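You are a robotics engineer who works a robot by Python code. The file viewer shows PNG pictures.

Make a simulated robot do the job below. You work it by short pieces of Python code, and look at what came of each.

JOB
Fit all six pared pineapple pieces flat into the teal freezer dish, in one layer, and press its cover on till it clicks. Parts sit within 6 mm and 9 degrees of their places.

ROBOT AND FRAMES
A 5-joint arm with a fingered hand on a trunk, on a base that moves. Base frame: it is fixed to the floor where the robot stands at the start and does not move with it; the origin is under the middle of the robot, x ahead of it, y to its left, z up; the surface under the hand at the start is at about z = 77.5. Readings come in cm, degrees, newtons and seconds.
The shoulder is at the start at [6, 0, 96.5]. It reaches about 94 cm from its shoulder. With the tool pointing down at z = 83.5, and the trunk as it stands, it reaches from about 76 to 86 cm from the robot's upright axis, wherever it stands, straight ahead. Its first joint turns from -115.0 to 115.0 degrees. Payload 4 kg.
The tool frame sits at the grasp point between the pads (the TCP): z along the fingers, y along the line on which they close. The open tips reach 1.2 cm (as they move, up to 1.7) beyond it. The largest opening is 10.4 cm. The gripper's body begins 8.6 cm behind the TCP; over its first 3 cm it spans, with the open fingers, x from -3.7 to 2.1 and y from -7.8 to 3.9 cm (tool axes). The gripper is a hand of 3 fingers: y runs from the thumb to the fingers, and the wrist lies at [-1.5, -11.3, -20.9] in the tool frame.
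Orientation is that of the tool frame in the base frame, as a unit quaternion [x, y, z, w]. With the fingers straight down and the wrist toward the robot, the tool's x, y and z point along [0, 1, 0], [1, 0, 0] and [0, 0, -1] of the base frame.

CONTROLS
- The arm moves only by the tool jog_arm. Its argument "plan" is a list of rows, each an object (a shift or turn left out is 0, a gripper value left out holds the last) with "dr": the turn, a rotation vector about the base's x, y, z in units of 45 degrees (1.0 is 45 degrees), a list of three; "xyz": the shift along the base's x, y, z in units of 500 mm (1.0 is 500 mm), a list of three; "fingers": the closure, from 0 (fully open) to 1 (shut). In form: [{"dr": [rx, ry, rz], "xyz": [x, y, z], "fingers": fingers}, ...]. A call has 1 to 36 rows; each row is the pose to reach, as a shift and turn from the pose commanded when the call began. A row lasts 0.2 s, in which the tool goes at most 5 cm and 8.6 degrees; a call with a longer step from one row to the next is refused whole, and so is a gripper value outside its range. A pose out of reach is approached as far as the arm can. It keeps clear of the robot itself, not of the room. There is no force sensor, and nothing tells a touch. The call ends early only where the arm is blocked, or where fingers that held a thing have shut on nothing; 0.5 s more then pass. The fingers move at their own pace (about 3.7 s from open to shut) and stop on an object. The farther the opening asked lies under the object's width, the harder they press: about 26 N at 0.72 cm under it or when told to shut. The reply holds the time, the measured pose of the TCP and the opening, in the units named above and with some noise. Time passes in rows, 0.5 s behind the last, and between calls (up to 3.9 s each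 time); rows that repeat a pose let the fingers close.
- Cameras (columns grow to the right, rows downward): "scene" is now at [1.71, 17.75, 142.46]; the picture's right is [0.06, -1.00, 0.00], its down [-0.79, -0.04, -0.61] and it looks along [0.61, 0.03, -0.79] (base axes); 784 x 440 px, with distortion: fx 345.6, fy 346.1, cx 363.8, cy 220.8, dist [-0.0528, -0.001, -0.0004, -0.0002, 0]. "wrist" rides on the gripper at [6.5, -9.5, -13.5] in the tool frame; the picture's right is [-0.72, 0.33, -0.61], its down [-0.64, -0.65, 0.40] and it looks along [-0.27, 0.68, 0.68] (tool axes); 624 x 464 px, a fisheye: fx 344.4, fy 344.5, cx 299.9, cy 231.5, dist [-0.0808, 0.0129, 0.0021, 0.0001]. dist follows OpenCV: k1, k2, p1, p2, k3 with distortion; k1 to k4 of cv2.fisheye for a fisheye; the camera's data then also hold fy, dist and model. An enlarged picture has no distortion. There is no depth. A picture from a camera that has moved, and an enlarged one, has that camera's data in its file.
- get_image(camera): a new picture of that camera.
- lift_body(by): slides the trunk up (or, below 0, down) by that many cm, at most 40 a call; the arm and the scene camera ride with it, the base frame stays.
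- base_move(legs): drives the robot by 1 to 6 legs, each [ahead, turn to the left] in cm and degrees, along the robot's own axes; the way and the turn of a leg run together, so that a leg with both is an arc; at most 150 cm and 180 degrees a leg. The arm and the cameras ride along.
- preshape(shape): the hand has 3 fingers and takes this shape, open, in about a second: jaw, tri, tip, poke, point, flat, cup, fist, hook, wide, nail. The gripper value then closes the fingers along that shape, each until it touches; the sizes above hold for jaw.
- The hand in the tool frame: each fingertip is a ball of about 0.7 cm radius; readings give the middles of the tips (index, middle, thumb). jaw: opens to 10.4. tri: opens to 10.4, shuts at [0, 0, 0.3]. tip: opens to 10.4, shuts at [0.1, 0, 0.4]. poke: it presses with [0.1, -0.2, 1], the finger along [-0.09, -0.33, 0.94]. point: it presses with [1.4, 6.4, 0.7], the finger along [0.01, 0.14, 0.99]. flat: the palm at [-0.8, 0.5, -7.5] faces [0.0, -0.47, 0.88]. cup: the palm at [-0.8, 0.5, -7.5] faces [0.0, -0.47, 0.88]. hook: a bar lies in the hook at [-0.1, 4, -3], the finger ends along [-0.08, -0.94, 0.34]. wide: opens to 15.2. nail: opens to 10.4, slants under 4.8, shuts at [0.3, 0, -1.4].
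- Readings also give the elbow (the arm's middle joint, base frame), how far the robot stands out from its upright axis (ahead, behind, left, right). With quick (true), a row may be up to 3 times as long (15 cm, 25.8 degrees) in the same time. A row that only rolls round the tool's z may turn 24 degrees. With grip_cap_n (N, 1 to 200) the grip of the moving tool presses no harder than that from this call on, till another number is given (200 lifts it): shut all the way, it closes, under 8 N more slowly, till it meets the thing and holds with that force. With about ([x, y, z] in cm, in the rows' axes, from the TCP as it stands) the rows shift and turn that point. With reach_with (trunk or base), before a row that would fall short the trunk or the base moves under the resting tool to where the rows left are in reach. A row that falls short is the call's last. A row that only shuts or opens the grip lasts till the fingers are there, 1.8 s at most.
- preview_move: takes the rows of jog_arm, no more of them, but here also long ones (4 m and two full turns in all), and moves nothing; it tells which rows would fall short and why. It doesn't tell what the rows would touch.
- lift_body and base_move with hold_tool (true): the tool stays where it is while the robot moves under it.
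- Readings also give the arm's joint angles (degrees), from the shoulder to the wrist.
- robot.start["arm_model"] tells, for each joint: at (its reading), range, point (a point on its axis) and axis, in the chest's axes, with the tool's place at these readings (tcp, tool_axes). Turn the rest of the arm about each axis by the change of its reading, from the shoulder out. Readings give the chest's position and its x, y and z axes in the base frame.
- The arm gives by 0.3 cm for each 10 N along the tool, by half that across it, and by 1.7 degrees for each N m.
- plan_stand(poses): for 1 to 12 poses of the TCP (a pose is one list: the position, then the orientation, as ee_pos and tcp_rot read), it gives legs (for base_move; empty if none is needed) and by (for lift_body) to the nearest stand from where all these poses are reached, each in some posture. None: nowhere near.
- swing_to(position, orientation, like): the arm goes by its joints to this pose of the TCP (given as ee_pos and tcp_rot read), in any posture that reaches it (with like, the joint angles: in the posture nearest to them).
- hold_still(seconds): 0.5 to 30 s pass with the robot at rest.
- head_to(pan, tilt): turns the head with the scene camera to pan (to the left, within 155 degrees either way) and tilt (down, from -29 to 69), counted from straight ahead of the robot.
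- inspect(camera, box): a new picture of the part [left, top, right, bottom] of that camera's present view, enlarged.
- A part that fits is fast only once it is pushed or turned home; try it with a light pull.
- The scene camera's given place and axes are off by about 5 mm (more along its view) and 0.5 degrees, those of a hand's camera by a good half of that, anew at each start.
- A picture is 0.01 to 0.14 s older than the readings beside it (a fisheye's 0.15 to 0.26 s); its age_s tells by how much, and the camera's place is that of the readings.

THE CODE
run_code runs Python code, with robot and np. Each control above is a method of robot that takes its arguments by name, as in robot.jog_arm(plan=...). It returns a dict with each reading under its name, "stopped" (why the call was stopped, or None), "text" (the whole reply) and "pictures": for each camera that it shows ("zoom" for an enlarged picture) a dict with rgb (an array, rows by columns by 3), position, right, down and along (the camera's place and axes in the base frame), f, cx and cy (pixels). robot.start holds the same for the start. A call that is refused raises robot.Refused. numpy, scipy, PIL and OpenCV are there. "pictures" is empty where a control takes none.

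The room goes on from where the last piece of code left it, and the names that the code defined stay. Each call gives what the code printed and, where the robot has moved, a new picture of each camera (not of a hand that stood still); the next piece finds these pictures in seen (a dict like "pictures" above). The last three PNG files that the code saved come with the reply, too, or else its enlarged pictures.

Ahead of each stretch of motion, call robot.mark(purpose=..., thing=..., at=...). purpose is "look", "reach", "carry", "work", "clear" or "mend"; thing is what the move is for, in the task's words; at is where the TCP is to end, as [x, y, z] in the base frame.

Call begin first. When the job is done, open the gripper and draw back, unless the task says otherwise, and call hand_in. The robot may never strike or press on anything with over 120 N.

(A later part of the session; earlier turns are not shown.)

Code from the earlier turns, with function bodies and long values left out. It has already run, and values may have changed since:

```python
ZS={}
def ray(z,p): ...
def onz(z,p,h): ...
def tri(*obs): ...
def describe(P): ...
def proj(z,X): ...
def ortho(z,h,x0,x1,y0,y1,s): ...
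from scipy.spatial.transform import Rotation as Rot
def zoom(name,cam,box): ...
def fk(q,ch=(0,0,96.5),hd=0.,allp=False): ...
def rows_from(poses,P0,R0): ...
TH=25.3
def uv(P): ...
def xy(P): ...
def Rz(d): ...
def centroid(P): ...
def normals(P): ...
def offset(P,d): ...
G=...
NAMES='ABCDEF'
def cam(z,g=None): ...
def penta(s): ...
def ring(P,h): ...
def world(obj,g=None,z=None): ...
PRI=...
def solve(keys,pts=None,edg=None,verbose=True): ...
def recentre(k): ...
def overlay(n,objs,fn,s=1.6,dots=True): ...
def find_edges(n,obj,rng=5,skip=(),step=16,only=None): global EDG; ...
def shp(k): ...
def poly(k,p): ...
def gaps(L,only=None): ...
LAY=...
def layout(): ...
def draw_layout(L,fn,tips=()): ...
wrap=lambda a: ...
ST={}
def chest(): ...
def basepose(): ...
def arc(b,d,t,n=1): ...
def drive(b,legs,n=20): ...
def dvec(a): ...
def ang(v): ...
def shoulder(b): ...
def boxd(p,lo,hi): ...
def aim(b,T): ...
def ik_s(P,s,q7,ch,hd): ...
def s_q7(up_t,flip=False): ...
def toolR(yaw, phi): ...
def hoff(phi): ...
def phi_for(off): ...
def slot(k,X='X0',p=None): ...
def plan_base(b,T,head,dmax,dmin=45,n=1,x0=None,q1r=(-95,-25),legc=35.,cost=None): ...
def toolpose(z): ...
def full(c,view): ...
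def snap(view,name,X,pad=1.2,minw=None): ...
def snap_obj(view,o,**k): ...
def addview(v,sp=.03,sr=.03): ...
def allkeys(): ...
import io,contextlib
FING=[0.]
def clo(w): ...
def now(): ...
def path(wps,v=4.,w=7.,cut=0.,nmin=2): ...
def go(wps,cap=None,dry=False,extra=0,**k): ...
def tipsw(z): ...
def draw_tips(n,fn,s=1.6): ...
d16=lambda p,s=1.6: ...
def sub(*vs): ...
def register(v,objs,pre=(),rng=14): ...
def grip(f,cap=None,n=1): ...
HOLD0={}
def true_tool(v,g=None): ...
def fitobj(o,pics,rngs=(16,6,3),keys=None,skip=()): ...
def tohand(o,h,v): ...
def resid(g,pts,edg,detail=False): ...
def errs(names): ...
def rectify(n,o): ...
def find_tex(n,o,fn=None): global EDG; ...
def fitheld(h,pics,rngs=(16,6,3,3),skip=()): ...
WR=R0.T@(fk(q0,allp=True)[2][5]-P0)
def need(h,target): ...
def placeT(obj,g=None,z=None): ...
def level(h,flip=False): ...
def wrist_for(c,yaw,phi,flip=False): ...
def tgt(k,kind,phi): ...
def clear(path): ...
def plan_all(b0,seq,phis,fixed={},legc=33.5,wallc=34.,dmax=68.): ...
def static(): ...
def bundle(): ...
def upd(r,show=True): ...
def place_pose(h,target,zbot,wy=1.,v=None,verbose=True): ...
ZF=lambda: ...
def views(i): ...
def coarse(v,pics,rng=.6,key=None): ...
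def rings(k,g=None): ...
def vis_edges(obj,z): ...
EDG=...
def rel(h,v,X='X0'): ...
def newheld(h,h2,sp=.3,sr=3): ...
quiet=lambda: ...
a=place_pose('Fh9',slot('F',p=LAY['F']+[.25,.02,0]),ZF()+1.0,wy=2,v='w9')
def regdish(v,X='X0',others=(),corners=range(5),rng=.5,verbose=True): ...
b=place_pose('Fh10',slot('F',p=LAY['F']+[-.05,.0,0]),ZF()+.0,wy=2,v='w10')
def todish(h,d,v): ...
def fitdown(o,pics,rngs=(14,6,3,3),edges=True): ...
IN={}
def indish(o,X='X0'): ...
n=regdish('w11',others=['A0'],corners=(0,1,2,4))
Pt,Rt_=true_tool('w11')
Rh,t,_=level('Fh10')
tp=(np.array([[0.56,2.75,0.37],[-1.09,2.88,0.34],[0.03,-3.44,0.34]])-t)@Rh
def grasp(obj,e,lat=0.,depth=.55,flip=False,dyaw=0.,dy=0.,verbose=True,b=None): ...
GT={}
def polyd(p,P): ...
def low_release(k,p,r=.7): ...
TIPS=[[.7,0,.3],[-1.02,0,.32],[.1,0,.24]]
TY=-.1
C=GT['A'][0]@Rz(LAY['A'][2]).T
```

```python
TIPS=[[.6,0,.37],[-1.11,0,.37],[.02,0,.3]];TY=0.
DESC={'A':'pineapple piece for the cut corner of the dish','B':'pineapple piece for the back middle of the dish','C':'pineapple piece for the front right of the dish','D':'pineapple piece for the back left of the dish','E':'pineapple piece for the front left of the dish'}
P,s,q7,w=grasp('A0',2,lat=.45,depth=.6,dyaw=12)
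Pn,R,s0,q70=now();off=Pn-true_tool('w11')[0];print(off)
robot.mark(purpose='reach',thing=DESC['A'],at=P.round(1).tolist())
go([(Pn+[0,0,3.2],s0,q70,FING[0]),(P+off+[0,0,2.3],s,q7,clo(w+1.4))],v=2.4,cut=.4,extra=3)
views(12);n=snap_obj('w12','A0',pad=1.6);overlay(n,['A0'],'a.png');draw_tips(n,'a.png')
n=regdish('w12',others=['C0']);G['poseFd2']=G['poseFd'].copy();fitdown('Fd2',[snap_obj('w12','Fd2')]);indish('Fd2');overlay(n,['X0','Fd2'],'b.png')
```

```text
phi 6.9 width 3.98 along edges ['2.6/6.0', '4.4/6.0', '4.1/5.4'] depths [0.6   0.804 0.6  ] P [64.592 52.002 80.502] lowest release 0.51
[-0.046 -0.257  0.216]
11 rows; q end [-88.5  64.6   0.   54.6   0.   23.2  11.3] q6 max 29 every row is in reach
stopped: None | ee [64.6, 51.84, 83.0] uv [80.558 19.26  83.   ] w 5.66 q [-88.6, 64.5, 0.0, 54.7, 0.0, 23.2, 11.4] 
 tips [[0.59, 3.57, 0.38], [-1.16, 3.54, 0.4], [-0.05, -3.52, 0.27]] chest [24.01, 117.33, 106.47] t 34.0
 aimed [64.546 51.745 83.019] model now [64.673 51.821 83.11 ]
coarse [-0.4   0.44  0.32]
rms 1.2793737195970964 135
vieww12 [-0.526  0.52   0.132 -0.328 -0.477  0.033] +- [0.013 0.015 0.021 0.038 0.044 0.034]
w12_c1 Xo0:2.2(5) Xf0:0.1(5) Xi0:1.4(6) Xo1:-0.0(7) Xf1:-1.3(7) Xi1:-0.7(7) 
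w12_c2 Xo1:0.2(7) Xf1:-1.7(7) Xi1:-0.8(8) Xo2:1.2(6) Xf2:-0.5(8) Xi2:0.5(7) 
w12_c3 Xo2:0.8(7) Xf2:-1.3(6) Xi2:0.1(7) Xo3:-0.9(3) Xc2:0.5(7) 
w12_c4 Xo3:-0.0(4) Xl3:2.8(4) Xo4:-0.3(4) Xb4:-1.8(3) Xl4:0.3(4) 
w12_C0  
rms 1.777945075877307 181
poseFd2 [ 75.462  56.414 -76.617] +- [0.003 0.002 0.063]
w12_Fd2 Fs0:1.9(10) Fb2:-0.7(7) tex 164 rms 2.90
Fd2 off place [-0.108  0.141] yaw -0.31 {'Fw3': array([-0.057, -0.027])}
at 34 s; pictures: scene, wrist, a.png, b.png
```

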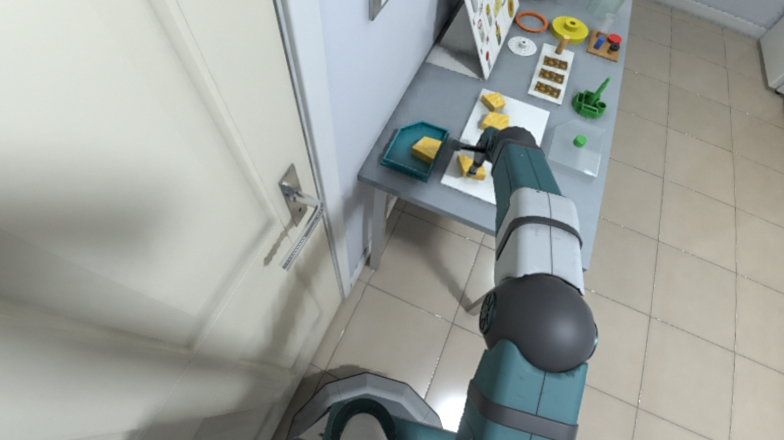

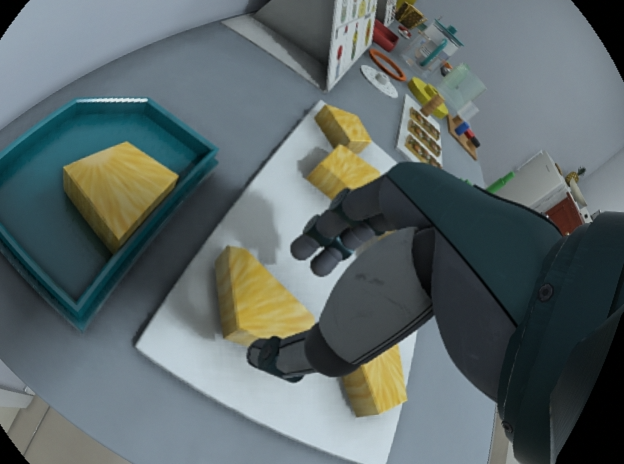

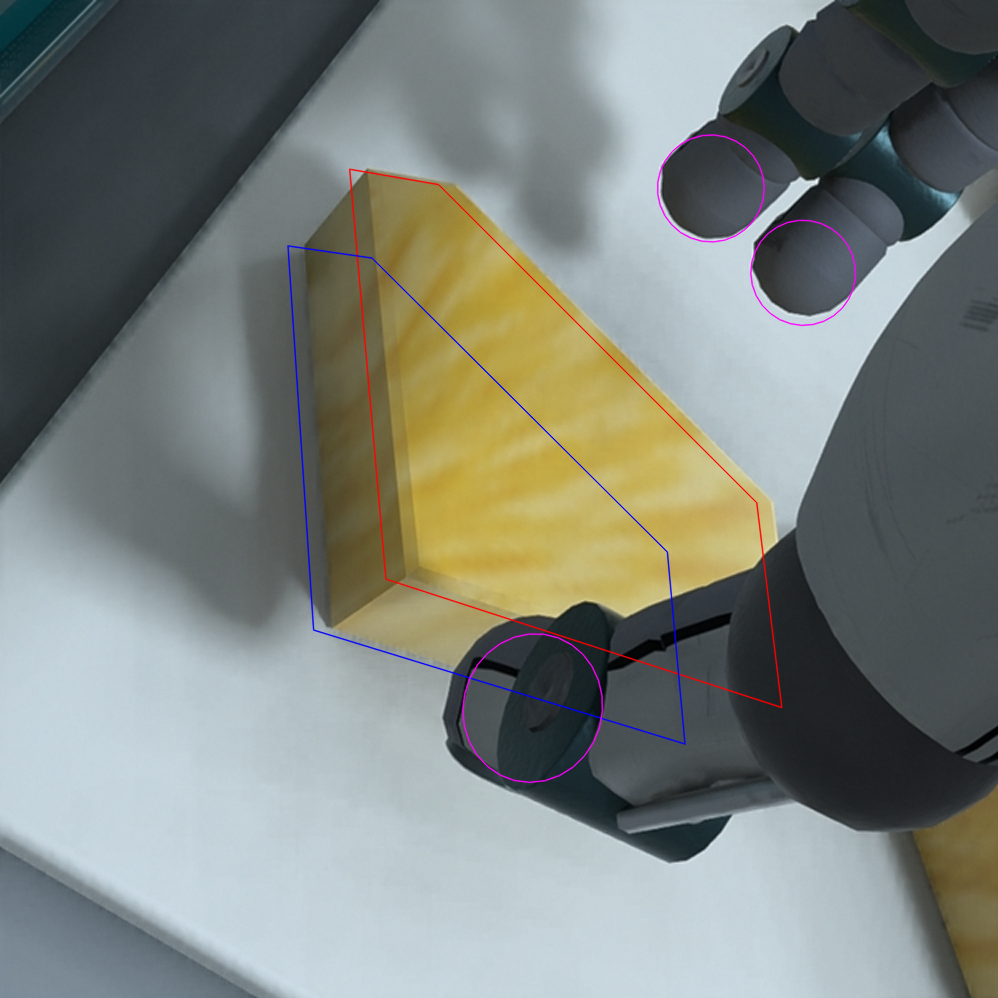

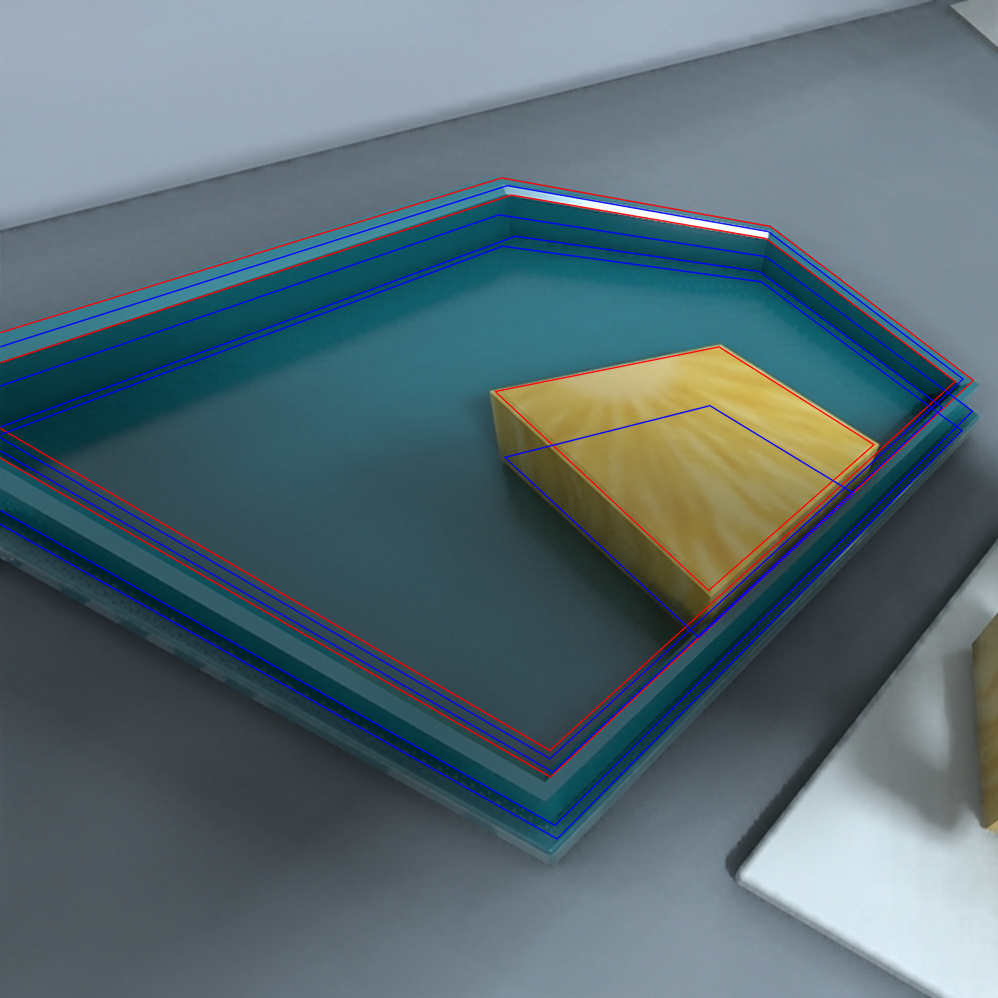

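```python
def reg(v,objs,X='X0',corners=range(5),init=None,rngs=(18,8,4),verbose=True):
    global EDG
    EDG=[e for e in EDG if ZS[e[0]]['view']!=v or e[1][1]=='h']
    if init is not None: G['view'+v]=np.r_[G['view'+init][:3],0,0,0] if isinstance(init,str) else np.array(init,float)
    pics=[(snap_obj(v,o),o) for o in objs];pics=[p for p in pics if p[0]];E=lambda:[e for e in sub(v) if e[1][1]!='h']
    for r in rngs if pics else ():
        for m,o in pics: find_edges(m,o,rng=r)
        solve(['view'+v],[],E(),verbose=False)
    CN=[];n=None
    if X:
        n=snap_obj(v,X,pad=1.08);W=world(X);CN=[c for c in[snap(v,'c%d'%i,np.array([W[a][i] for a in W]),minw=45) for i in corners] if c]
    for r in (5,3):
        for c in CN: find_edges(c,X,rng=r,step=8,only=('out','in','ct','floor'))
        for m,o in pics: find_edges(m,o,rng=r)
        solve(['view'+v],[],E(),verbose=r==3)
    if verbose: errs(CN+[p[0] for p in pics])
    return n
n=reg('w12',['A0','Fd','E0','B0'],init='w11',corners=(1,2,3,4))
EDG=[e for e in EDG if not(e[1]=='X0' and '_c' in e[0] and e[2][0] in('ledge','bot')) and e[1]!='Fd2']
register('s12',['Fd','E0'])
bundle();
with quiet(): layout()
indish('Fd');errs([k for k in ZS if k.startswith(('w12_','w11_'))]);overlay(n,['X0','Fd'],'b.png');print(gaps(LAY));print({k:G[k] for k in G if k.startswith('view')})
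```

```text
rms 0.6748080532820495 276
vieww12 [ 0.13   0.225 -0.124 -0.167  0.016 -0.04 ] +- [0.007 0.004 0.004 0.009 0.012 0.009]
w12_c1 Xo0:-0.3(5) Xf0:-0.4(5) Xi0:-0.3(5) Xo1:-0.1(7) Xf1:-0.2(6) Xi1:-0.2(7) 
w12_c2 Xo1:0.0(7) Xf1:-0.0(8) Xi1:-0.2(7) Xo2:0.1(6) Xf2:0.2(8) Xi2:0.2(7) Xc1:0.3(7) Xc2:0.3(7) 
w12_c3 Xo2:0.1(6) Xf2:0.2(6) Xi2:0.1(6) Xo3:0.7(3) Xc2:0.2(7) Xc3:0.7(3) Xi3:0.7(3) 
w12_c4 Xo3:-0.5(4) Xo4:-0.9(4) 
w12_A0 Ab0:0.1(10) Ab1v:-0.0(5) As1:-0.2(4) As2:-0.8(10) As3:-0.0(2) Ab4:0.5(3) 
w12_Fd Fs0:3.0(5) Fs1:1.2(10) Fs2v:-1.1(3) Fb3:1.4(8) 
w12_E0 Et0:0.1(10) Et1:-0.2(10) Es2v:-0.8(7) Eb3:0.1(9) Eb0v:0.2(8) 
w12_B0 Bb0:0.2(6) Bt2:0.3(10) Bs3:0.1(9) Bs0v:0.2(7) 
rms 0.6194117735670659 66
views12 [-0.095  0.143  0.018 -0.028  0.059  0.037] +- [0.082 0.043 0.087 0.041 0.059 0.029]
t 32.40885591506958 {'scene': array([-0.139,  0.267,  0.158, -0.34 ,  0.229, -0.095]), 'wrist': array([-0.031, -0.171, -0.779,  0.192, -0.11 , -0.143]), 'zt': array([77.443]), 'zb': array([0.936]), 'H': array([2.492]), 'ch': array([0.127]), 'shapeX': array([11.046, 15.046,  4.011,  4.516,  0.404,  2.63 ,  1.135,  0.365,  1.102,  0.152]), 'shapeL': array([12.644, 16.44 ,  4.47 ,  4.955,  3.16 , -0.074,  0.064,  1.3  ,  1.806]), 'poseF1': array([67.356, 26.351,  0.031]), 'poseFd': array([ 75.598,  56.185, -76.157]), 'poseL0': array([52.43 , 24.328, 25.439]), 'poseX0': array([78.597, 57.382, 25.504])}
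Fd off place [ 0.002 -0.058] yaw 0.22 {'Fw3': array([0.079, 0.055])}
w11_X0  
w11_A0 Ab0:-0.0(10) Ab1v:-3.2(2) As1:0.2(3) As2:-0.1(5) As4v:0.0(6) Ab4:-0.1(10) 
w11_c0 Xo0:0.4(5) Xf0:0.2(4) Xi0:0.2(5) Xo4:-0.1(3) 
w11_c1 Xo0:-0.1(3) Xf0:-0.2(2) Xi0:-0.2(3) Xo1:-0.2(5) Xf1:-0.4(4) Xi1:-0.2(5) Xc1:-0.2(5) 
w11_c2 Xo1:0.2(6) Xf1:0.3(3) Xi1:0.4(6) Xo2:-0.2(4) Xf2:-0.0(5) Xi2:-0.1(4) Xc1:0.3(4) Xc2:-0.1(4) 
w11_c4 Xo3:-0.1(3) Xf3:0.0(3) Xi3:0.0(3) Xo4:0.1(2) Xc3:-0.0(3) Xc4:0.0(2) Xi4:-0.0(2) 
w11_Fd Fs0:-0.4(10) Fs1:0.1(10) Fb3:-0.1(5) Fb0v:-0.2(4) tex 123 rms 2.70
w12_A0 Ab0:-0.1(10) Ab1v:0.1(5) As1:-0.1(4) As2:-0.5(10) As3:0.2(2) Ab4:0.3(3) 
w12_X0  
w12_C0  
w12_c1 Xo0:-0.1(5) Xf0:-0.4(5) Xi0:-0.1(5) Xo1:-0.1(7) Xf1:-0.2(6) Xi1:-0.1(7) 
w12_c2 Xo1:0.0(7) Xf1:0.0(8) Xi1:-0.1(7) Xo2:-0.0(6) Xf2:0.0(8) Xi2:0.0(7) Xc1:0.3(7) Xc2:0.1(7) 
w12_c3 Xo2:-0.0(6) Xf2:-0.0(6) Xi2:0.0(6) Xo3:0.2(3) Xc2:-0.0(7) Xc3:0.2(3) Xi3:0.2(3) 
w12_c4 Xo3:-0.1(4) Xo4:-0.2(4) 
w12_Fd2  
w12_Fd Fs0:1.9(5) Fs1:0.7(10) Fs2v:0.3(3) Fb3:0.7(8) 
w12_E0 Et0:-0.0(10) Et1:-0.1(10) Es2v:-0.2(7) Eb3:-0.1(9) Eb0v:-0.1(8) 
w12_B0 Bb0:0.1(6) Bt2:0.1(10) Bs3:-0.1(9) Bs0v:0.0(7) 
{'Aw0': array([0.07 , 0.062]), 'Aw1': array([0.058, 0.065]), 'Aw2': array([0.061, 0.065]), 'Bw0': array([0.066, 0.069]), 'Cw2': array([0.054, 0.058]), 'Cw3': array([0.066, 0.066]), 'Dw4': array([0.061, 0.057]), 'Dw0': array([0.062, 0.066]), 'Ew3': array([0.066, 0.065]), 'Ew4': array([0.056, 0.062]), 'Fw3': array([0.066, 0.065]), 'AB': array([0.125, 0.122]), 'AC': array([0.126, 0.13 ]), 'BF': array([0.132, 0.127]), 'BD': array([0.121, 0.123]), 'CF': array([0.118, 0.121]), 'DE': array([0.127, 0.128]), 'EF': array([0.117, 0.124])}
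{'views0': array([-0.077,  0.071, -0.045,  0.031, -0.025, -0.016]), 'views1': array([ 0.023,  0.008,  0.011,  0.027,  0.015, -0.008]), 'views2': array([ 0.037,  0.094, -0.019, -0.02 ,  0.018, -0.026]), 'vieww0': array([ 0.043,  0.023, -0.019, -0.066, -0.06 , -0.052]), 'vieww2': array([-0.03 ,  0.019, -0.157,  0.036, -0.039,  0.048]), 'views3': array([-0.022,  0.03 , -0.027,  0.026, -0.006, -0.006]), 'vieww4': array([ 0.032, -0.04 ,  0.031,  0.046,  0.039, -0.034]), 'views4': array([0., 0., 0., 0., 0., 0.]), 'vieww5': array([-0.035, -0.093,  0.4  , -0.015,  0.09 , -0.027]), 'vieww6': array([ 0.022, -0.094, -0.017, -0.012,  0.067, -0.007]), 'views6': array([-0.035,  0.036,  0.011,  0.014, -0.001, -0.004]), 'vieww7': array([-0.037, -0.109,  0.025, -0.039,  0.086,  0.043]), 'views7': array([-0.006,  0.033, -0.002,  0.002, -0.003,  0.029]), 'vieww8': array([ 0.094, -0.161, -0.107, -0.063, -0.039,  0.174]), 'views8': array([-0.073, -0.059,  0.015,  0.037,  0.027,  0.035]), 'vieww9': array([-0.02 ,  0.085, -0.05 , -0.032, -0.045, -0.073]), 'views9': array([-0.009,  0.066,  0.012, -0.009,  0.039, -0.017]), 'vieww10': array([ 0.061,  0.089, -0.058, -0.09 , -0.014, -0.041]), 'views10': array([0., 0., 0., 0., 0., 0.]), 'vieww11': array([ 0.14 ,  0.056, -0.081, -0.018,  0.021, -0.009]), 'views11': array([0., 0., 0., 0., 0., 0.]), 'vieww12': array([ 0.063,  0.119, -0.093, -0.117, -0.02 , -0.022]), 'views12': array([-0.057,  0.057,  0.033, -0.012,  0.045,  0.019])}
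at 34 s; pictures: b.png
```

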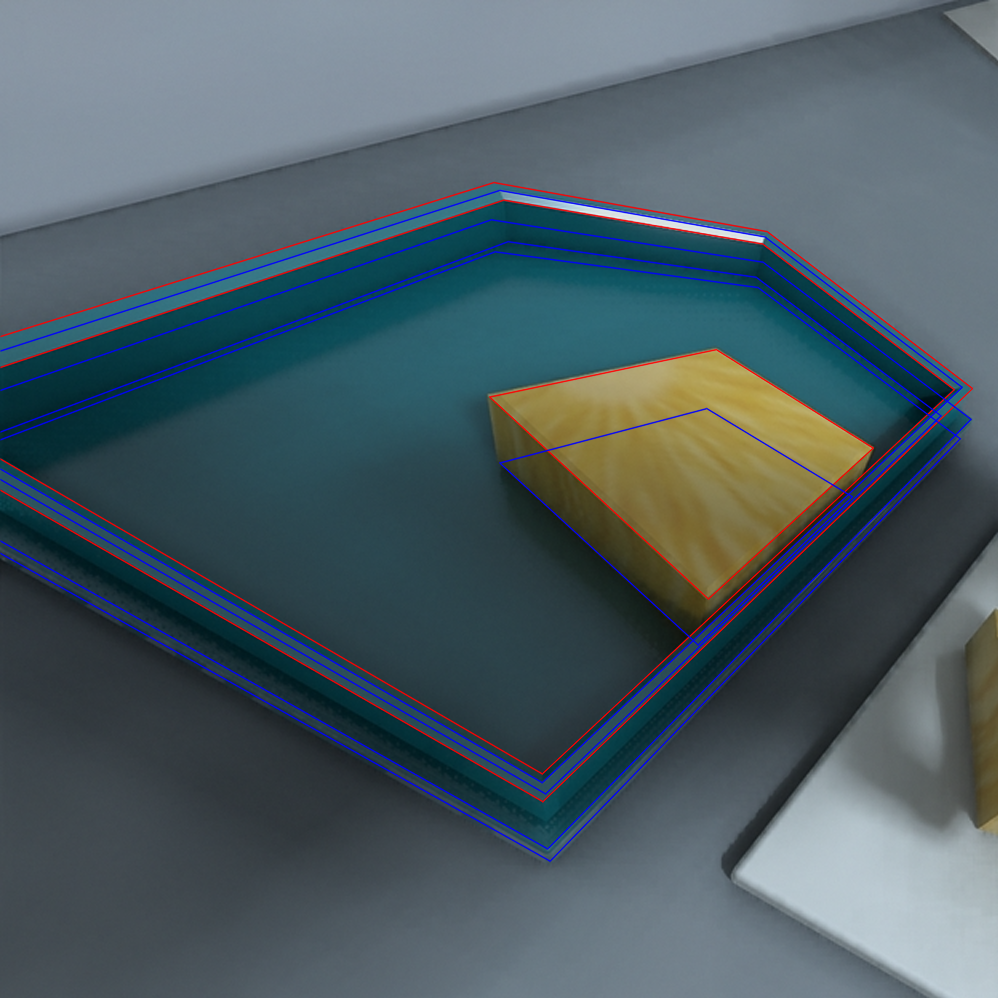

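```python
def fit6(o,pics,edges=True,rngs=(6,3,3)):
    o6=o[0]+'s';R,t=placeT(o);G['pose'+o6]=np.r_[t,Rot.from_matrix(R).as_euler('xyz',degrees=True)];PRI['pose'+o6]=(G['pose'+o6].copy(),np.array([1,1,1,8,8,8.]))
    fitdown(o6,pics,rngs=rngs,edges=edges);print('bottom over floor',world(o6)['bot'][:,2]-ZF());indish(o6,XC)
    global EDG;EDG=[e for e in EDG if e[1]!=o6]
XC='X0'
fit6('Fd',['w11_Fd']);fit6('Fd',['w12_Fd'])
P,s,q7,w=grasp('A0',2,lat=.45,depth=.6,dyaw=12)
off=now()[0]-true_tool('w12')[0];print(off)
go([(P+off,s,q7,FING[0])],v=1.2,extra=2)
grip(1.,5,n=2)
def after_grip(i,o,h,others,X=None,corners=range(5)):
    views(i);v='w%d'%i;reg(v,others,X=X,corners=corners,init='w%d'%(i-1));tohand(o,h,v);newheld(h,h);n=snap_obj(v,h,pad=1.4);fitheld(h,[n],rngs=(30,12,5,3,3))
    w=world(h,None,ZS[v]);print('bottom over board',w['bot'][:,2]-G['zt']-G['zb'],'shift',uv(centroid(w['bot'][:,:2])-centroid(world(o)['bot'][:,:2])));held_tips(h);overlay(n,[h],'a.png');draw_tips(n,'a.png')
def held_tips(h):
    Rh,t,sq=level(h);T=np.array(TIPS);T[:,1]=np.array(ST['fingertips'])[:,1];GT[h[0]]=((T-t)@Rh,Rh[1]);print('tips under top',2.5-GT[h[0]][0][:,2],'lowest release %.2f'%low_release(h[0],LAY[h[0]]),'s,q7',sq)
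def tipsw(z): P,R=true_tool('w'+z['view'][1:]);return P+np.array(ST['fingertips'])@R.T
after_grip(13,'A0','Ah',['Fd','E0','B0'])
```

```text
rms 0.5924066712937842 157
poseFs [ 75.559  56.227  78.656  -0.006   0.149 -76.47 ] +- [0.008 0.01  0.014 0.163 0.099 0.085]
w11_Fd Fs0:-0.4(10) Fs1:0.1(10) Fb3:-0.1(5) Fb0v:-0.2(4) Fs0:0.3(10) Fs1:-0.2(10) Fb3:-0.3(5) Fb0v:0.1(4) tex 245 rms 1.98
bottom over floor [0.086 0.073 0.07  0.086]
Fs off place [-0.015 -0.003] yaw -0.10 {'Fw3': array([0.046, 0.055])}
rms 0.42335425522401515 205
poseFs [ 75.562  56.231  78.672   0.008   0.038 -76.409] +- [0.01  0.005 0.012 0.099 0.073 0.05 ]
w12_Fd Fs0:1.9(5) Fs1:0.7(10) Fs2v:0.3(3) Fb3:0.7(8) Fs0:0.0(10) Fs1:-0.0(10) Fs2v:0.0(3) Fb3:-0.1(9) Fb0v:0.1(5) tex 162 rms 0.51
bottom over floor [0.097 0.093 0.092 0.096]
Fs off place [-0.011 -0.001] yaw -0.04 {'Fw3': array([0.053, 0.056])}
phi 6.8 width 3.97 along edges ['2.6/6.0', '4.4/6.0', '4.1/5.4'] depths [0.6   0.804 0.6  ] P [64.545 51.962 80.566] lowest release 0.51
[ 0.059 -0.136  0.213]
6 rows; q end [-88.6  66.8   0.   54.1   0.   21.5  11.2] q6 max 23 every row is in reach
stopped: None | ee [64.57, 51.77, 80.67] uv [80.501 19.21  80.67 ] w 5.66 q [-88.5, 67.1, 0.0, 53.8, 0.0, 21.6, 11.3] 
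 tips [[0.59, 3.57, 0.38], [-1.16, 3.54, 0.4], [-0.05, -3.52, 0.27]] chest [24.01, 117.33, 106.47] t 35.3
 aimed [64.604 51.825 80.779] model now [64.564 51.733 80.646]
stopped: None | ee [64.57, 51.77, 80.63] uv [80.501 19.21  80.63 ] w 3.33 q [-88.5, 67.1, 0.0, 53.7, 0.0, 21.6, 11.3] 
 tips [[0.57, 2.3, 0.34], [-1.09, 2.18, 0.38], [-0.04, -2.66, 0.31]] chest [24.01, 117.33, 106.47] t 37.4
rms 0.5636613647917507 119
vieww13 [ 0.028  0.058 -0.144 -0.098 -0.107 -0.002] +- [0.021 0.009 0.006 0.02  0.037 0.022]
w13_Fd Fs0:-0.0(10) Fs1:0.4(10) Fs2v:2.1(3) Fb3:0.9(8) Fb0v:0.7(5) 
w13_E0 Et0:-0.1(10) Et1:0.1(10) Es2v:0.2(8) Eb3:0.1(9) Eb0v:-0.5(8) 
w13_B0 Bb0:-0.3(7) Bt2:-0.1(10) Bs3:-0.3(8) Bs0v:-0.2(7) 
rms 0.5284160250096018 134
poseAh [ 0.291  0.377  2.133 -0.127  0.016 -0.614 -2.138  0.1    0.094  2.479] +- [0.01  0.017 0.025 0.202 0.16  0.11  0.306 0.1   0.199 3.246]
w13_Ah Ab0:-0.0(10) Ab1v:0.2(4) As1:0.1(4) As2:0.2(9) Ab4:0.3(2) tex 95 rms 0.66
bottom over board [-0.087 -0.072 -0.07  -0.075 -0.083] shift [-0.052  0.064]
tips under top [0.716 0.92  0.708] lowest release 0.62 s,q7 [142.552  11.28 ]
at 37 s; pictures: scene, wrist, a.png
```

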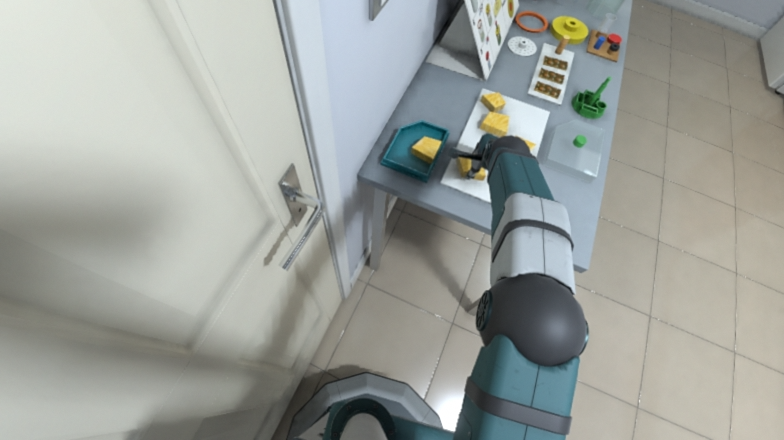

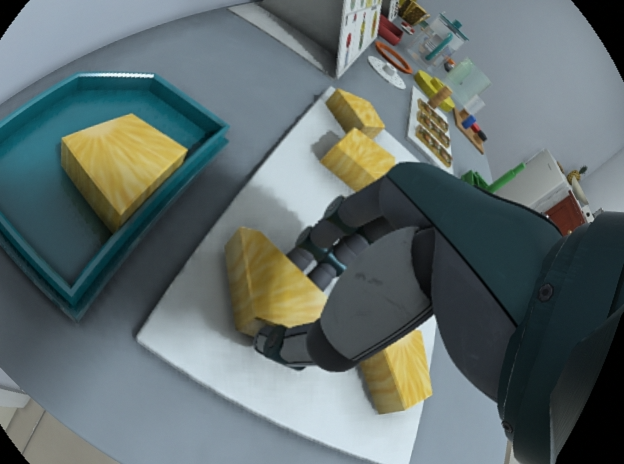

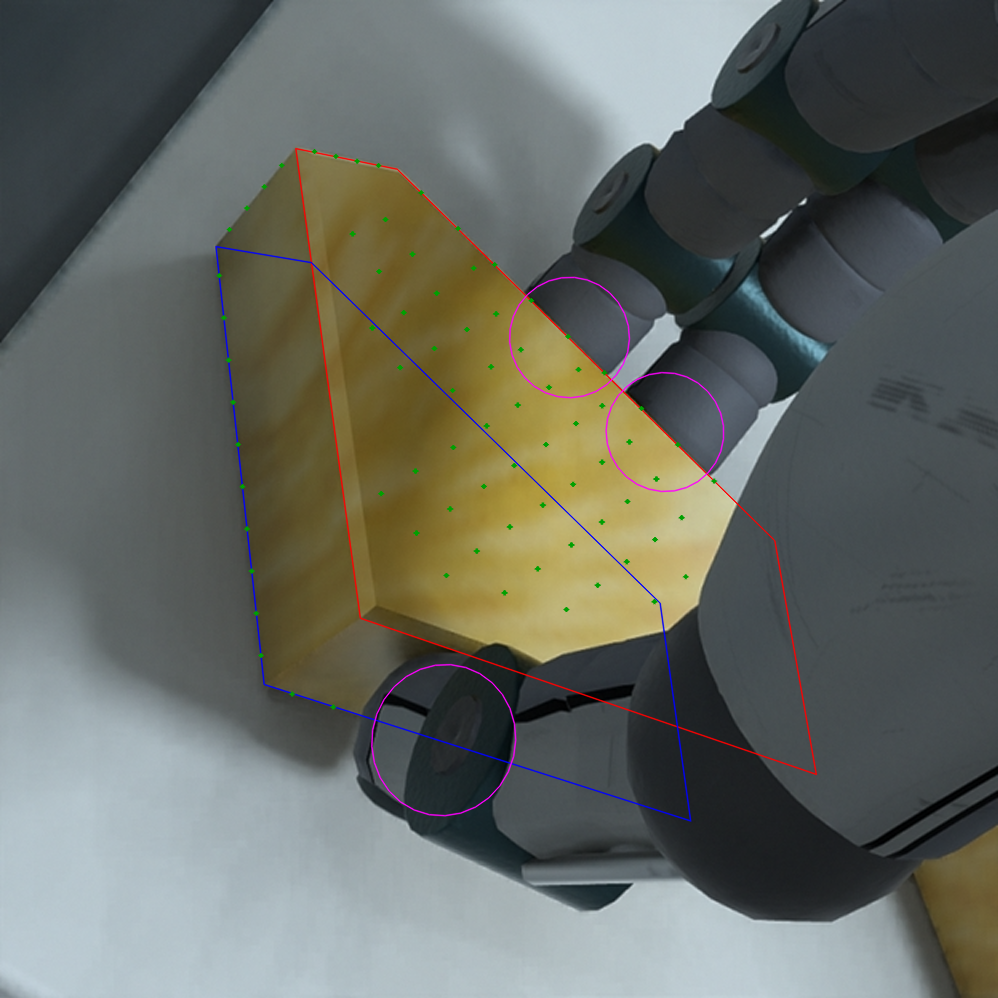

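```python
G['zd']=np.array([.09]);_placeT=placeT
def placeT(obj,g=None,z=None):
    R,t=_placeT(obj,g,z)
    return (R,t+[0,0,(g or G)['zd'][0]]) if obj[1]=='d' else (R,t)
fitdown('Fd',['w11_Fd','w12_Fd'],rngs=(6,3,3));indish('Fd')
with quiet(): reg('w13',['Fd','E0','B0'],corners=(1,2,3,4))
w=world('Ah',None,ZS['w13']);print(w['bot'][:,2]-G['zt']-G['zb'])
SL={k:slot(k) for k in NAMES};PK={k:uv(centroid(poly(k,G['pose'+k+'0']))) for k in NAMES};SC={k:uv(centroid(poly(k,SL[k]))) for k in NAMES}
Pn,R,s0,q70=now()
robot.mark(purpose='carry',thing=DESC['A'],at=[*xy(SC['A']).round(1).tolist(),81.3])
go([(Pn+[0,0,3.2],s0,q70,1),(Pn+xy([-.8,5,6]),s0,q70,1)],v=2.2,cut=.6,extra=1)
def recheck(i,h0):
    views(i);h=h0[0]+'h%d'%i;newheld(h0,h);n=snap_obj('w%d'%i,h,pad=1.4);fitheld(h,[n],rngs=(25,10,4,3));overlay(n,[h],'a.png');return h
h=recheck(14,'Ah');fx={'Aq':need(h,slot('A'))};print(fx)
L,ph=plan_all(basepose(),[([[75,70]],['Aq','Ep']),([[14,17]],['Eq'])],{'E':(3,-10,8)},fx,legc=33.5)
L,ph=plan_all(basepose(),[([[38,35],[38,35]],['Aq','Ep']),([[14,17]],['Eq'])],{'E':(3,-10,8)},fx,legc=33.5)
```

```text
rms 0.5489894522588494 350
poseFd [ 75.562  56.228 -76.432] +- [0.001 0.001 0.033]
w11_Fd Fs0:0.2(10) Fs1:-0.6(10) Fb3:-0.4(5) Fb0v:-0.0(4) tex 122 rms 0.76
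w12_Fd Fs0:0.2(10) Fs1:0.0(10) Fs2v:-0.0(3) Fb3:-0.0(9) Fb0v:0.3(5) tex 162 rms 0.53
Fd off place [-0.012 -0.004] yaw -0.06 {'Fw3': array([0.051, 0.056])}
[-0.049 -0.041 -0.039 -0.039 -0.044]
7 rows; q end [-88.5  51.5   0.   73.7   0.   17.2  11.3] q6 max 23 every row is in reach
stopped: None | ee [61.66, 55.98, 86.75] uv [79.669 24.26  86.75 ] w 3.21 q [-88.5, 51.1, 0.0, 74.3, 0.0, 17.0, 11.4] 
 tips [[0.57, 2.3, 0.34], [-1.09, 2.0, 0.47], [-0.04, -2.66, 0.31]] chest [24.01, 117.32, 106.47] t 39.1
 aimed [61.74  55.86  86.723] model now [61.62  56.006 86.817]
rms 0.5033251812709065 128
poseAh14 [ 0.32   0.363  2.152  0.392  0.418 -0.469 -3.039  0.104  0.089  2.101] +- [0.01  0.017 0.026 0.207 0.165 0.118 0.311 0.1   0.199 2.48 ]
w14_Ah14 Ab0:-0.1(10) Ab1v:0.2(5) As1:-0.0(4) As2:0.4(8) Ab4:0.2(2) tex 89 rms 0.61
{'Aq': (array([85.364, 15.984]), np.float64(-21.721915698827388))}
cost 250.5647258086495
[[73.5, 67.0]] -> [  22.1   47.4 -102.3] clear [35.1 29.  41.9]
     Aq head -21.6 (want -21.7) dist 69.4 q1 -80.7 phi 0.0
     Ep head -38.9 (want -38.9) dist 65.1 q1 -63.4 phi 4.5
[[14.7, 0.1]] -> [  19.    33.  -102.1] clear [33.2 27.2 84.8]
     Eq head -4.1 (want -4.0) dist 63.3 q1 -98.0 phi 4.5
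cost 226.52258235268147
[[17.7, 27.8], [53.1, 26.8]] -> [  23.4   47.  -114.7] clear [33.8 27.8 36.5]
     Aq head -21.7 (want -21.7) dist 69.3 q1 -93.0 phi 0.0
     Ep head -39.0 (want -39.0) dist 65.0 q1 -75.7 phi 4.5
[[14.9, 13.0]] -> [  18.8   32.9 -101.6] clear [33.2 27.2 83.8]
     Eq head -4.0 (want -4.0) dist 63.4 q1 -97.6 phi 4.5
at 39 s; pictures: scene, wrist, a.png
```

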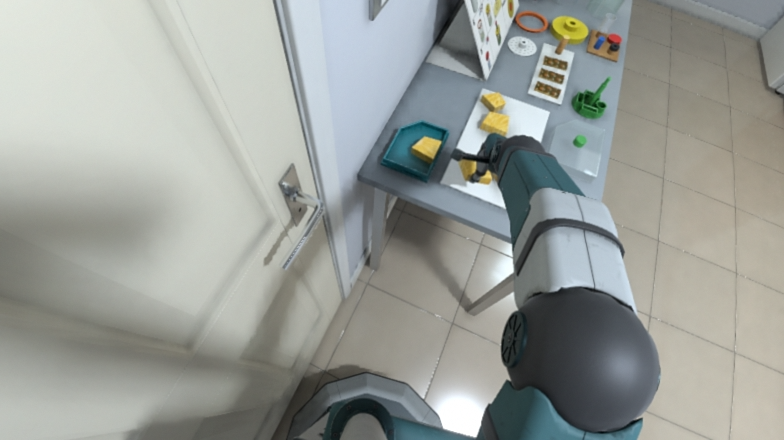

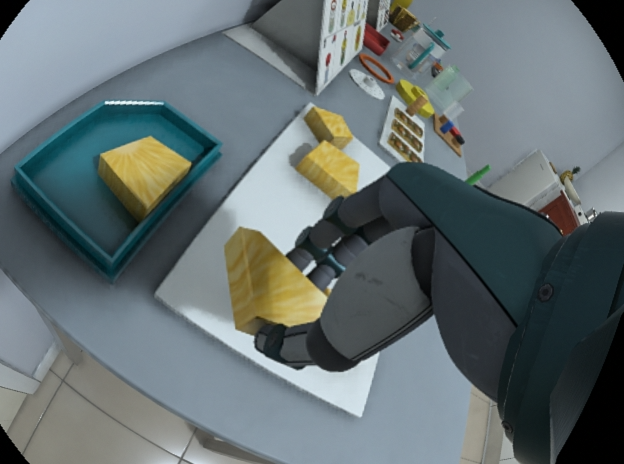

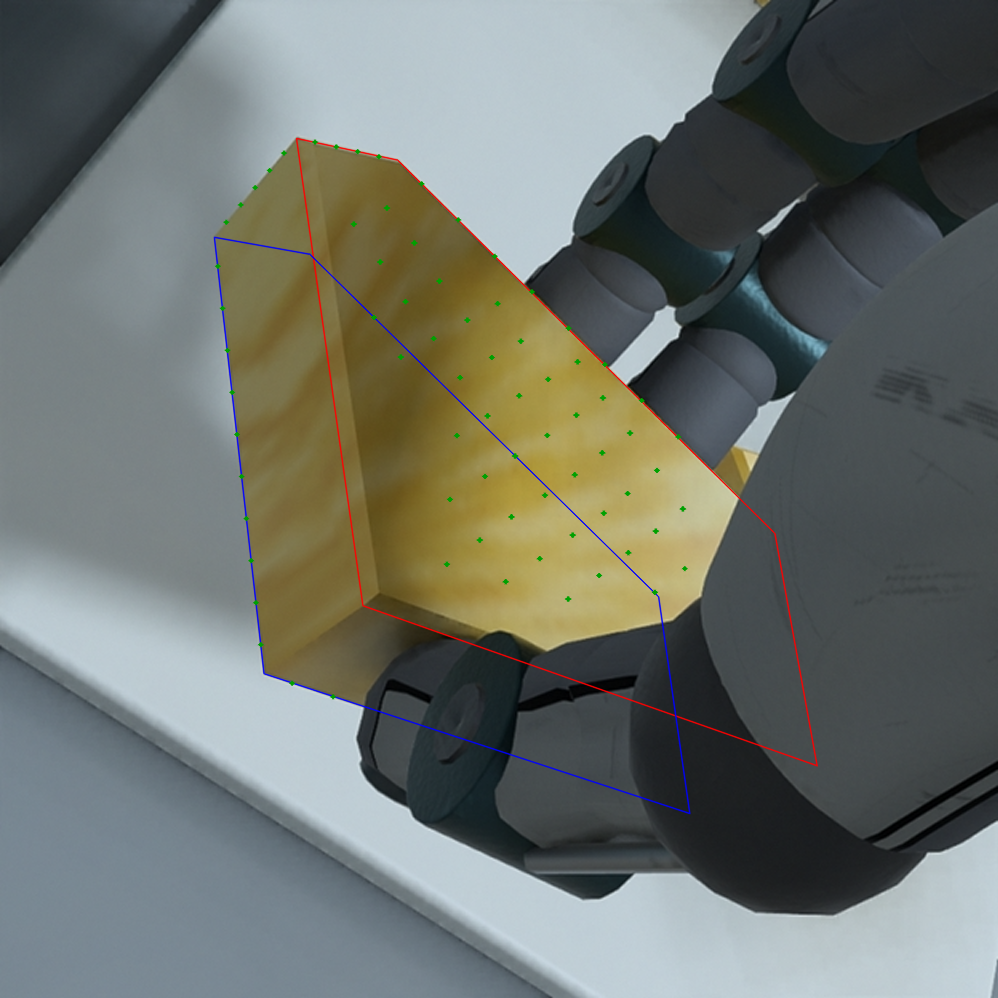

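```python
L,ph=plan_all(basepose(),[([[75,70]],['Aq'])],{},fx,legc=33.5)
L2,ph=plan_all(basepose(),[([[18,28],[53,27]],['Aq','Ep']),([[5,-12],[10,25]],['Eq'])],{'E':(3,-10,8)},fx,legc=33.2)
p=drive(basepose(),L);r0=aim(basepose(),uv(now()[0]));tc=shoulder(p)+r0[1]*dvec(p[:,2]-r0[2]);print(tc[::4])
upd(robot.base_move(legs=L.round(1).tolist()));print(basepose(),[c[0] for c in clear(basepose()[None])])
print(fx['Aq'][1],aim(basepose(),fx['Aq'][0]))
h=recheck(15,h);print(need(h,slot('A')))
a=place_pose(h,slot('A'),ZF()+.7,wy=2)
```

```text
cost 79.37730933189205
[[73.1, 68.7]] -> [  23.3   47.1 -100.5] clear [33.9 27.9 41.8]
     Aq head -21.7 (want -21.7) dist 68.0 q1 -78.8 phi 0.0
cost 98.1974665316033
[[11.1, 13.9], [61.1, 51.3]] -> [  23.6   47.  -104.1] clear [33.7 27.6 35.8]
     Aq head -21.7 (want -21.7) dist 68.1 q1 -82.3 phi 0.0
     Ep head -39.3 (want -39.3) dist 63.9 q1 -64.8 phi 4.3
[[2.6, -12.1], [11.9, 14.8]] -> [  18.9   33.4 -101.4] clear [33.2 27.  83.1]
     Eq head -4.4 (want -4.4) dist 63.3 q1 -97.0 phi 4.3
[[79.644 24.301]
 [82.503 23.779]
 [85.403 23.951]
 [88.18  24.806]
 [90.675 26.297]
 [92.744 28.337]]
stopped: None | ee [72.07, 66.46, 86.8] uv [93.559 29.286 86.8  ] w 3.21 q [-88.5, 51.2, 0.0, 74.1, 0.0, 17.1, 11.3] 
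 tips [[0.57, 2.3, 0.34], [-1.09, 2.0, 0.47], [-0.04, -2.66, 0.31]] chest [1.78, 51.32, 106.43] t 43.7
['cut short: leg 1']
[ 23.541  45.637 -98.616] [np.float64(33.001019904202536), np.float64(26.909765315177747), np.float64(83.0587275125731)]
-21.721915698827388 (np.float64(-20.716377810063086), np.float64(67.057150586048), np.float64(-77.89919540383622))
rms 0.5376674841869604 141
poseAh15 [ 0.33   0.341  2.123  0.513  0.487 -0.314 -3.219  0.105  0.083  3.893] +- [0.01  0.017 0.025 0.202 0.152 0.104 0.32  0.1   0.199 2.154]
w15_Ah15 Ab0:-0.1(10) Ab1v:0.5(5) As1:-0.2(4) As2:0.3(9) Ab4:0.6(2) tex 101 rms 0.65
(array([85.341, 15.988]), np.float64(-21.695505701240165))
place q [-77.7  71.6  43.6  26.7  11.2] tilt(u,v) [ 0.496 -0.188] yaw err 0.10
at 44 s; pictures: scene, wrist, a.png
```

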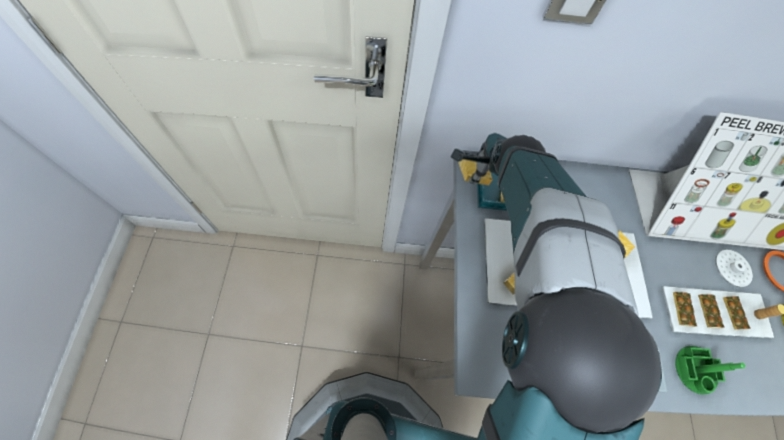

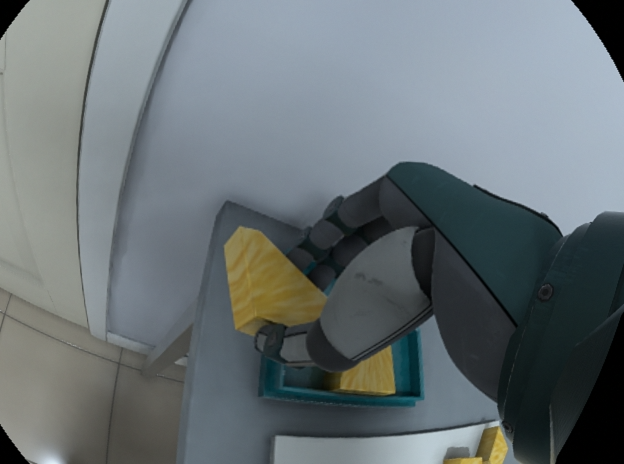

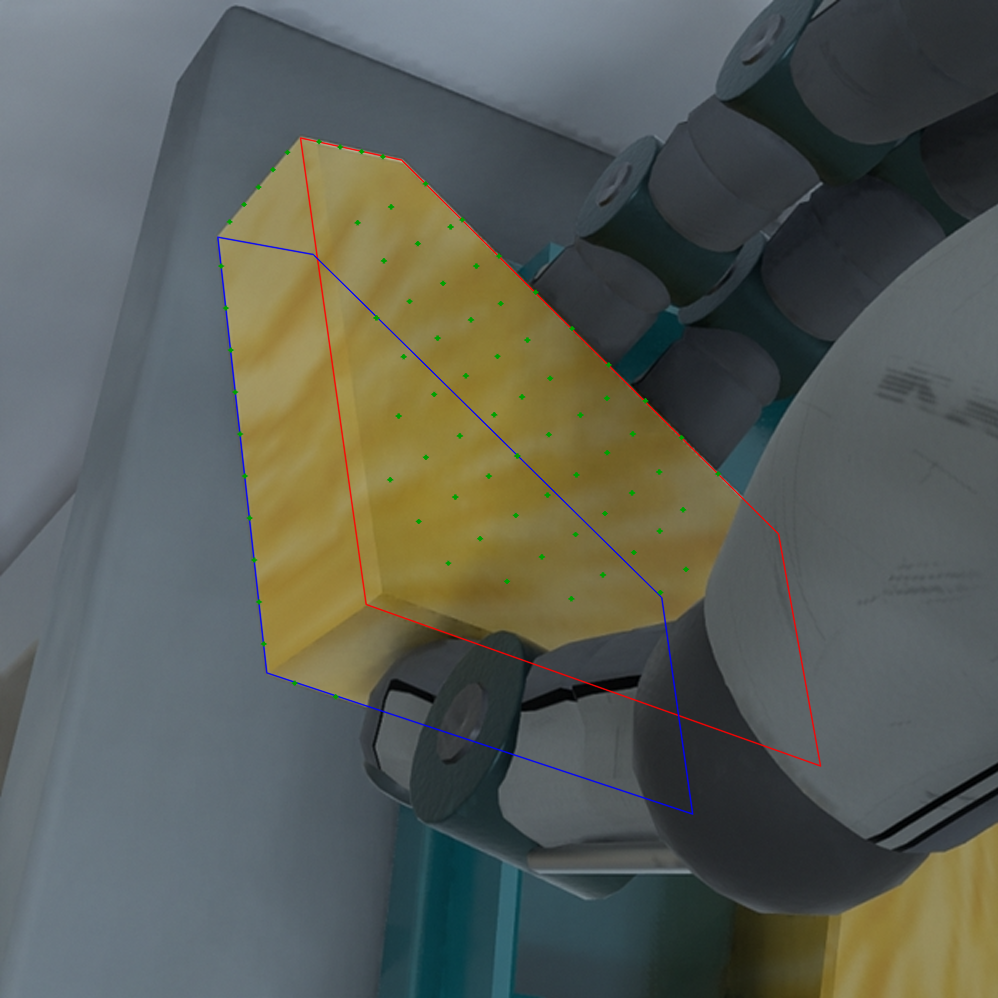

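```python
a=place_pose(h,slot('A',p=LAY['A']+[-.3,1.,0]),ZF()+3.8,wy=2);b=place_pose(h,slot('A',p=LAY['A']+[-.2,.25,0]),ZF()+2.0,wy=2)
go([(*a,1),(*b,1)],v=2.6,cut=.5,extra=3)
def at_dish(i,h0,objs,corners=range(5),init=None,X=None):
    X=X or XC;h=recheck(i,h0);v='w%d'%i;n=reg(v,objs,X=X,corners=corners,init=init);q=rel(h,v,X);print(gaps({**IN,h[0]:q},h[0]));overlay(n,[X,h]+[o for o in objs if o[1]=='d'],'b.png',1.8);return h
h=at_dish(16,h,['Fd'],corners=(0,4))
```

```text
place q [-78.3  66.8  48.   27.2  11.9] tilt(u,v) [ 0.862 -0.315] yaw err 0.17
place q [-77.8  69.5  45.7  26.8  11.4] tilt(u,v) [ 0.567 -0.213] yaw err 0.11
12 rows; q end [-77.8  69.5   0.   45.7   0.   26.8  11.4] q6 max 27 every row is in reach
stopped: None | ee [81.72, 53.99, 82.33] uv [96.955 13.888 82.33 ] w 3.2 q [-77.8, 69.9, 0.0, 45.0, 0.0, 27.1, 11.2] 
 tips [[0.57, 2.3, 0.34], [-1.09, 2.0, 0.47], [-0.04, -2.66, 0.31]] chest [1.78, 51.32, 106.43] t 46.1
 aimed [81.862 53.919 82.642] model now [81.967 53.896 82.561]
rms 0.5392387870979173 129
poseAh16 [ 0.335  0.324  2.101  0.424  0.372 -0.241 -3.244  0.103  0.089  1.876] +- [0.01  0.018 0.025 0.209 0.153 0.11  0.316 0.1   0.199 2.252]
w16_Ah16 Ab0:-0.1(10) Ab1v:0.2(5) As1:-0.4(4) As2:0.2(9) Ab4:0.3(2) tex 89 rms 0.69
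rms 0.3565966373706303 63
vieww16 [-0.076  0.068 -0.147  0.02  -0.011 -0.069] +- [0.025 0.024 0.011 0.072 0.079 0.032]
w16_c0 Xo0:0.1(3) Xi0:-0.1(3) Xo4:-0.0(3) Xf4:0.0(2) Xi4:-0.1(3) Xc0:-0.0(3) Xc4:-0.0(3) 
w16_c4 Xo3:0.1(5) Xo4:0.1(3) Xf4:0.1(3) Xi4:0.0(3) 
w16_Fd Fs0:0.0(10) Fs1:-0.0(10) Fb0v:0.4(3) 
held: off place [-0.252  0.316] yaw 0.11 height 1.67 lean(u,v) [-0.114 -0.328]
{'Aw0': array([0.327, 0.317]), 'Aw1': array([0.463, 0.458]), 'Aw2': array([0.376, 0.374])}
at 46 s; pictures: scene, wrist, a.png, b.png
```

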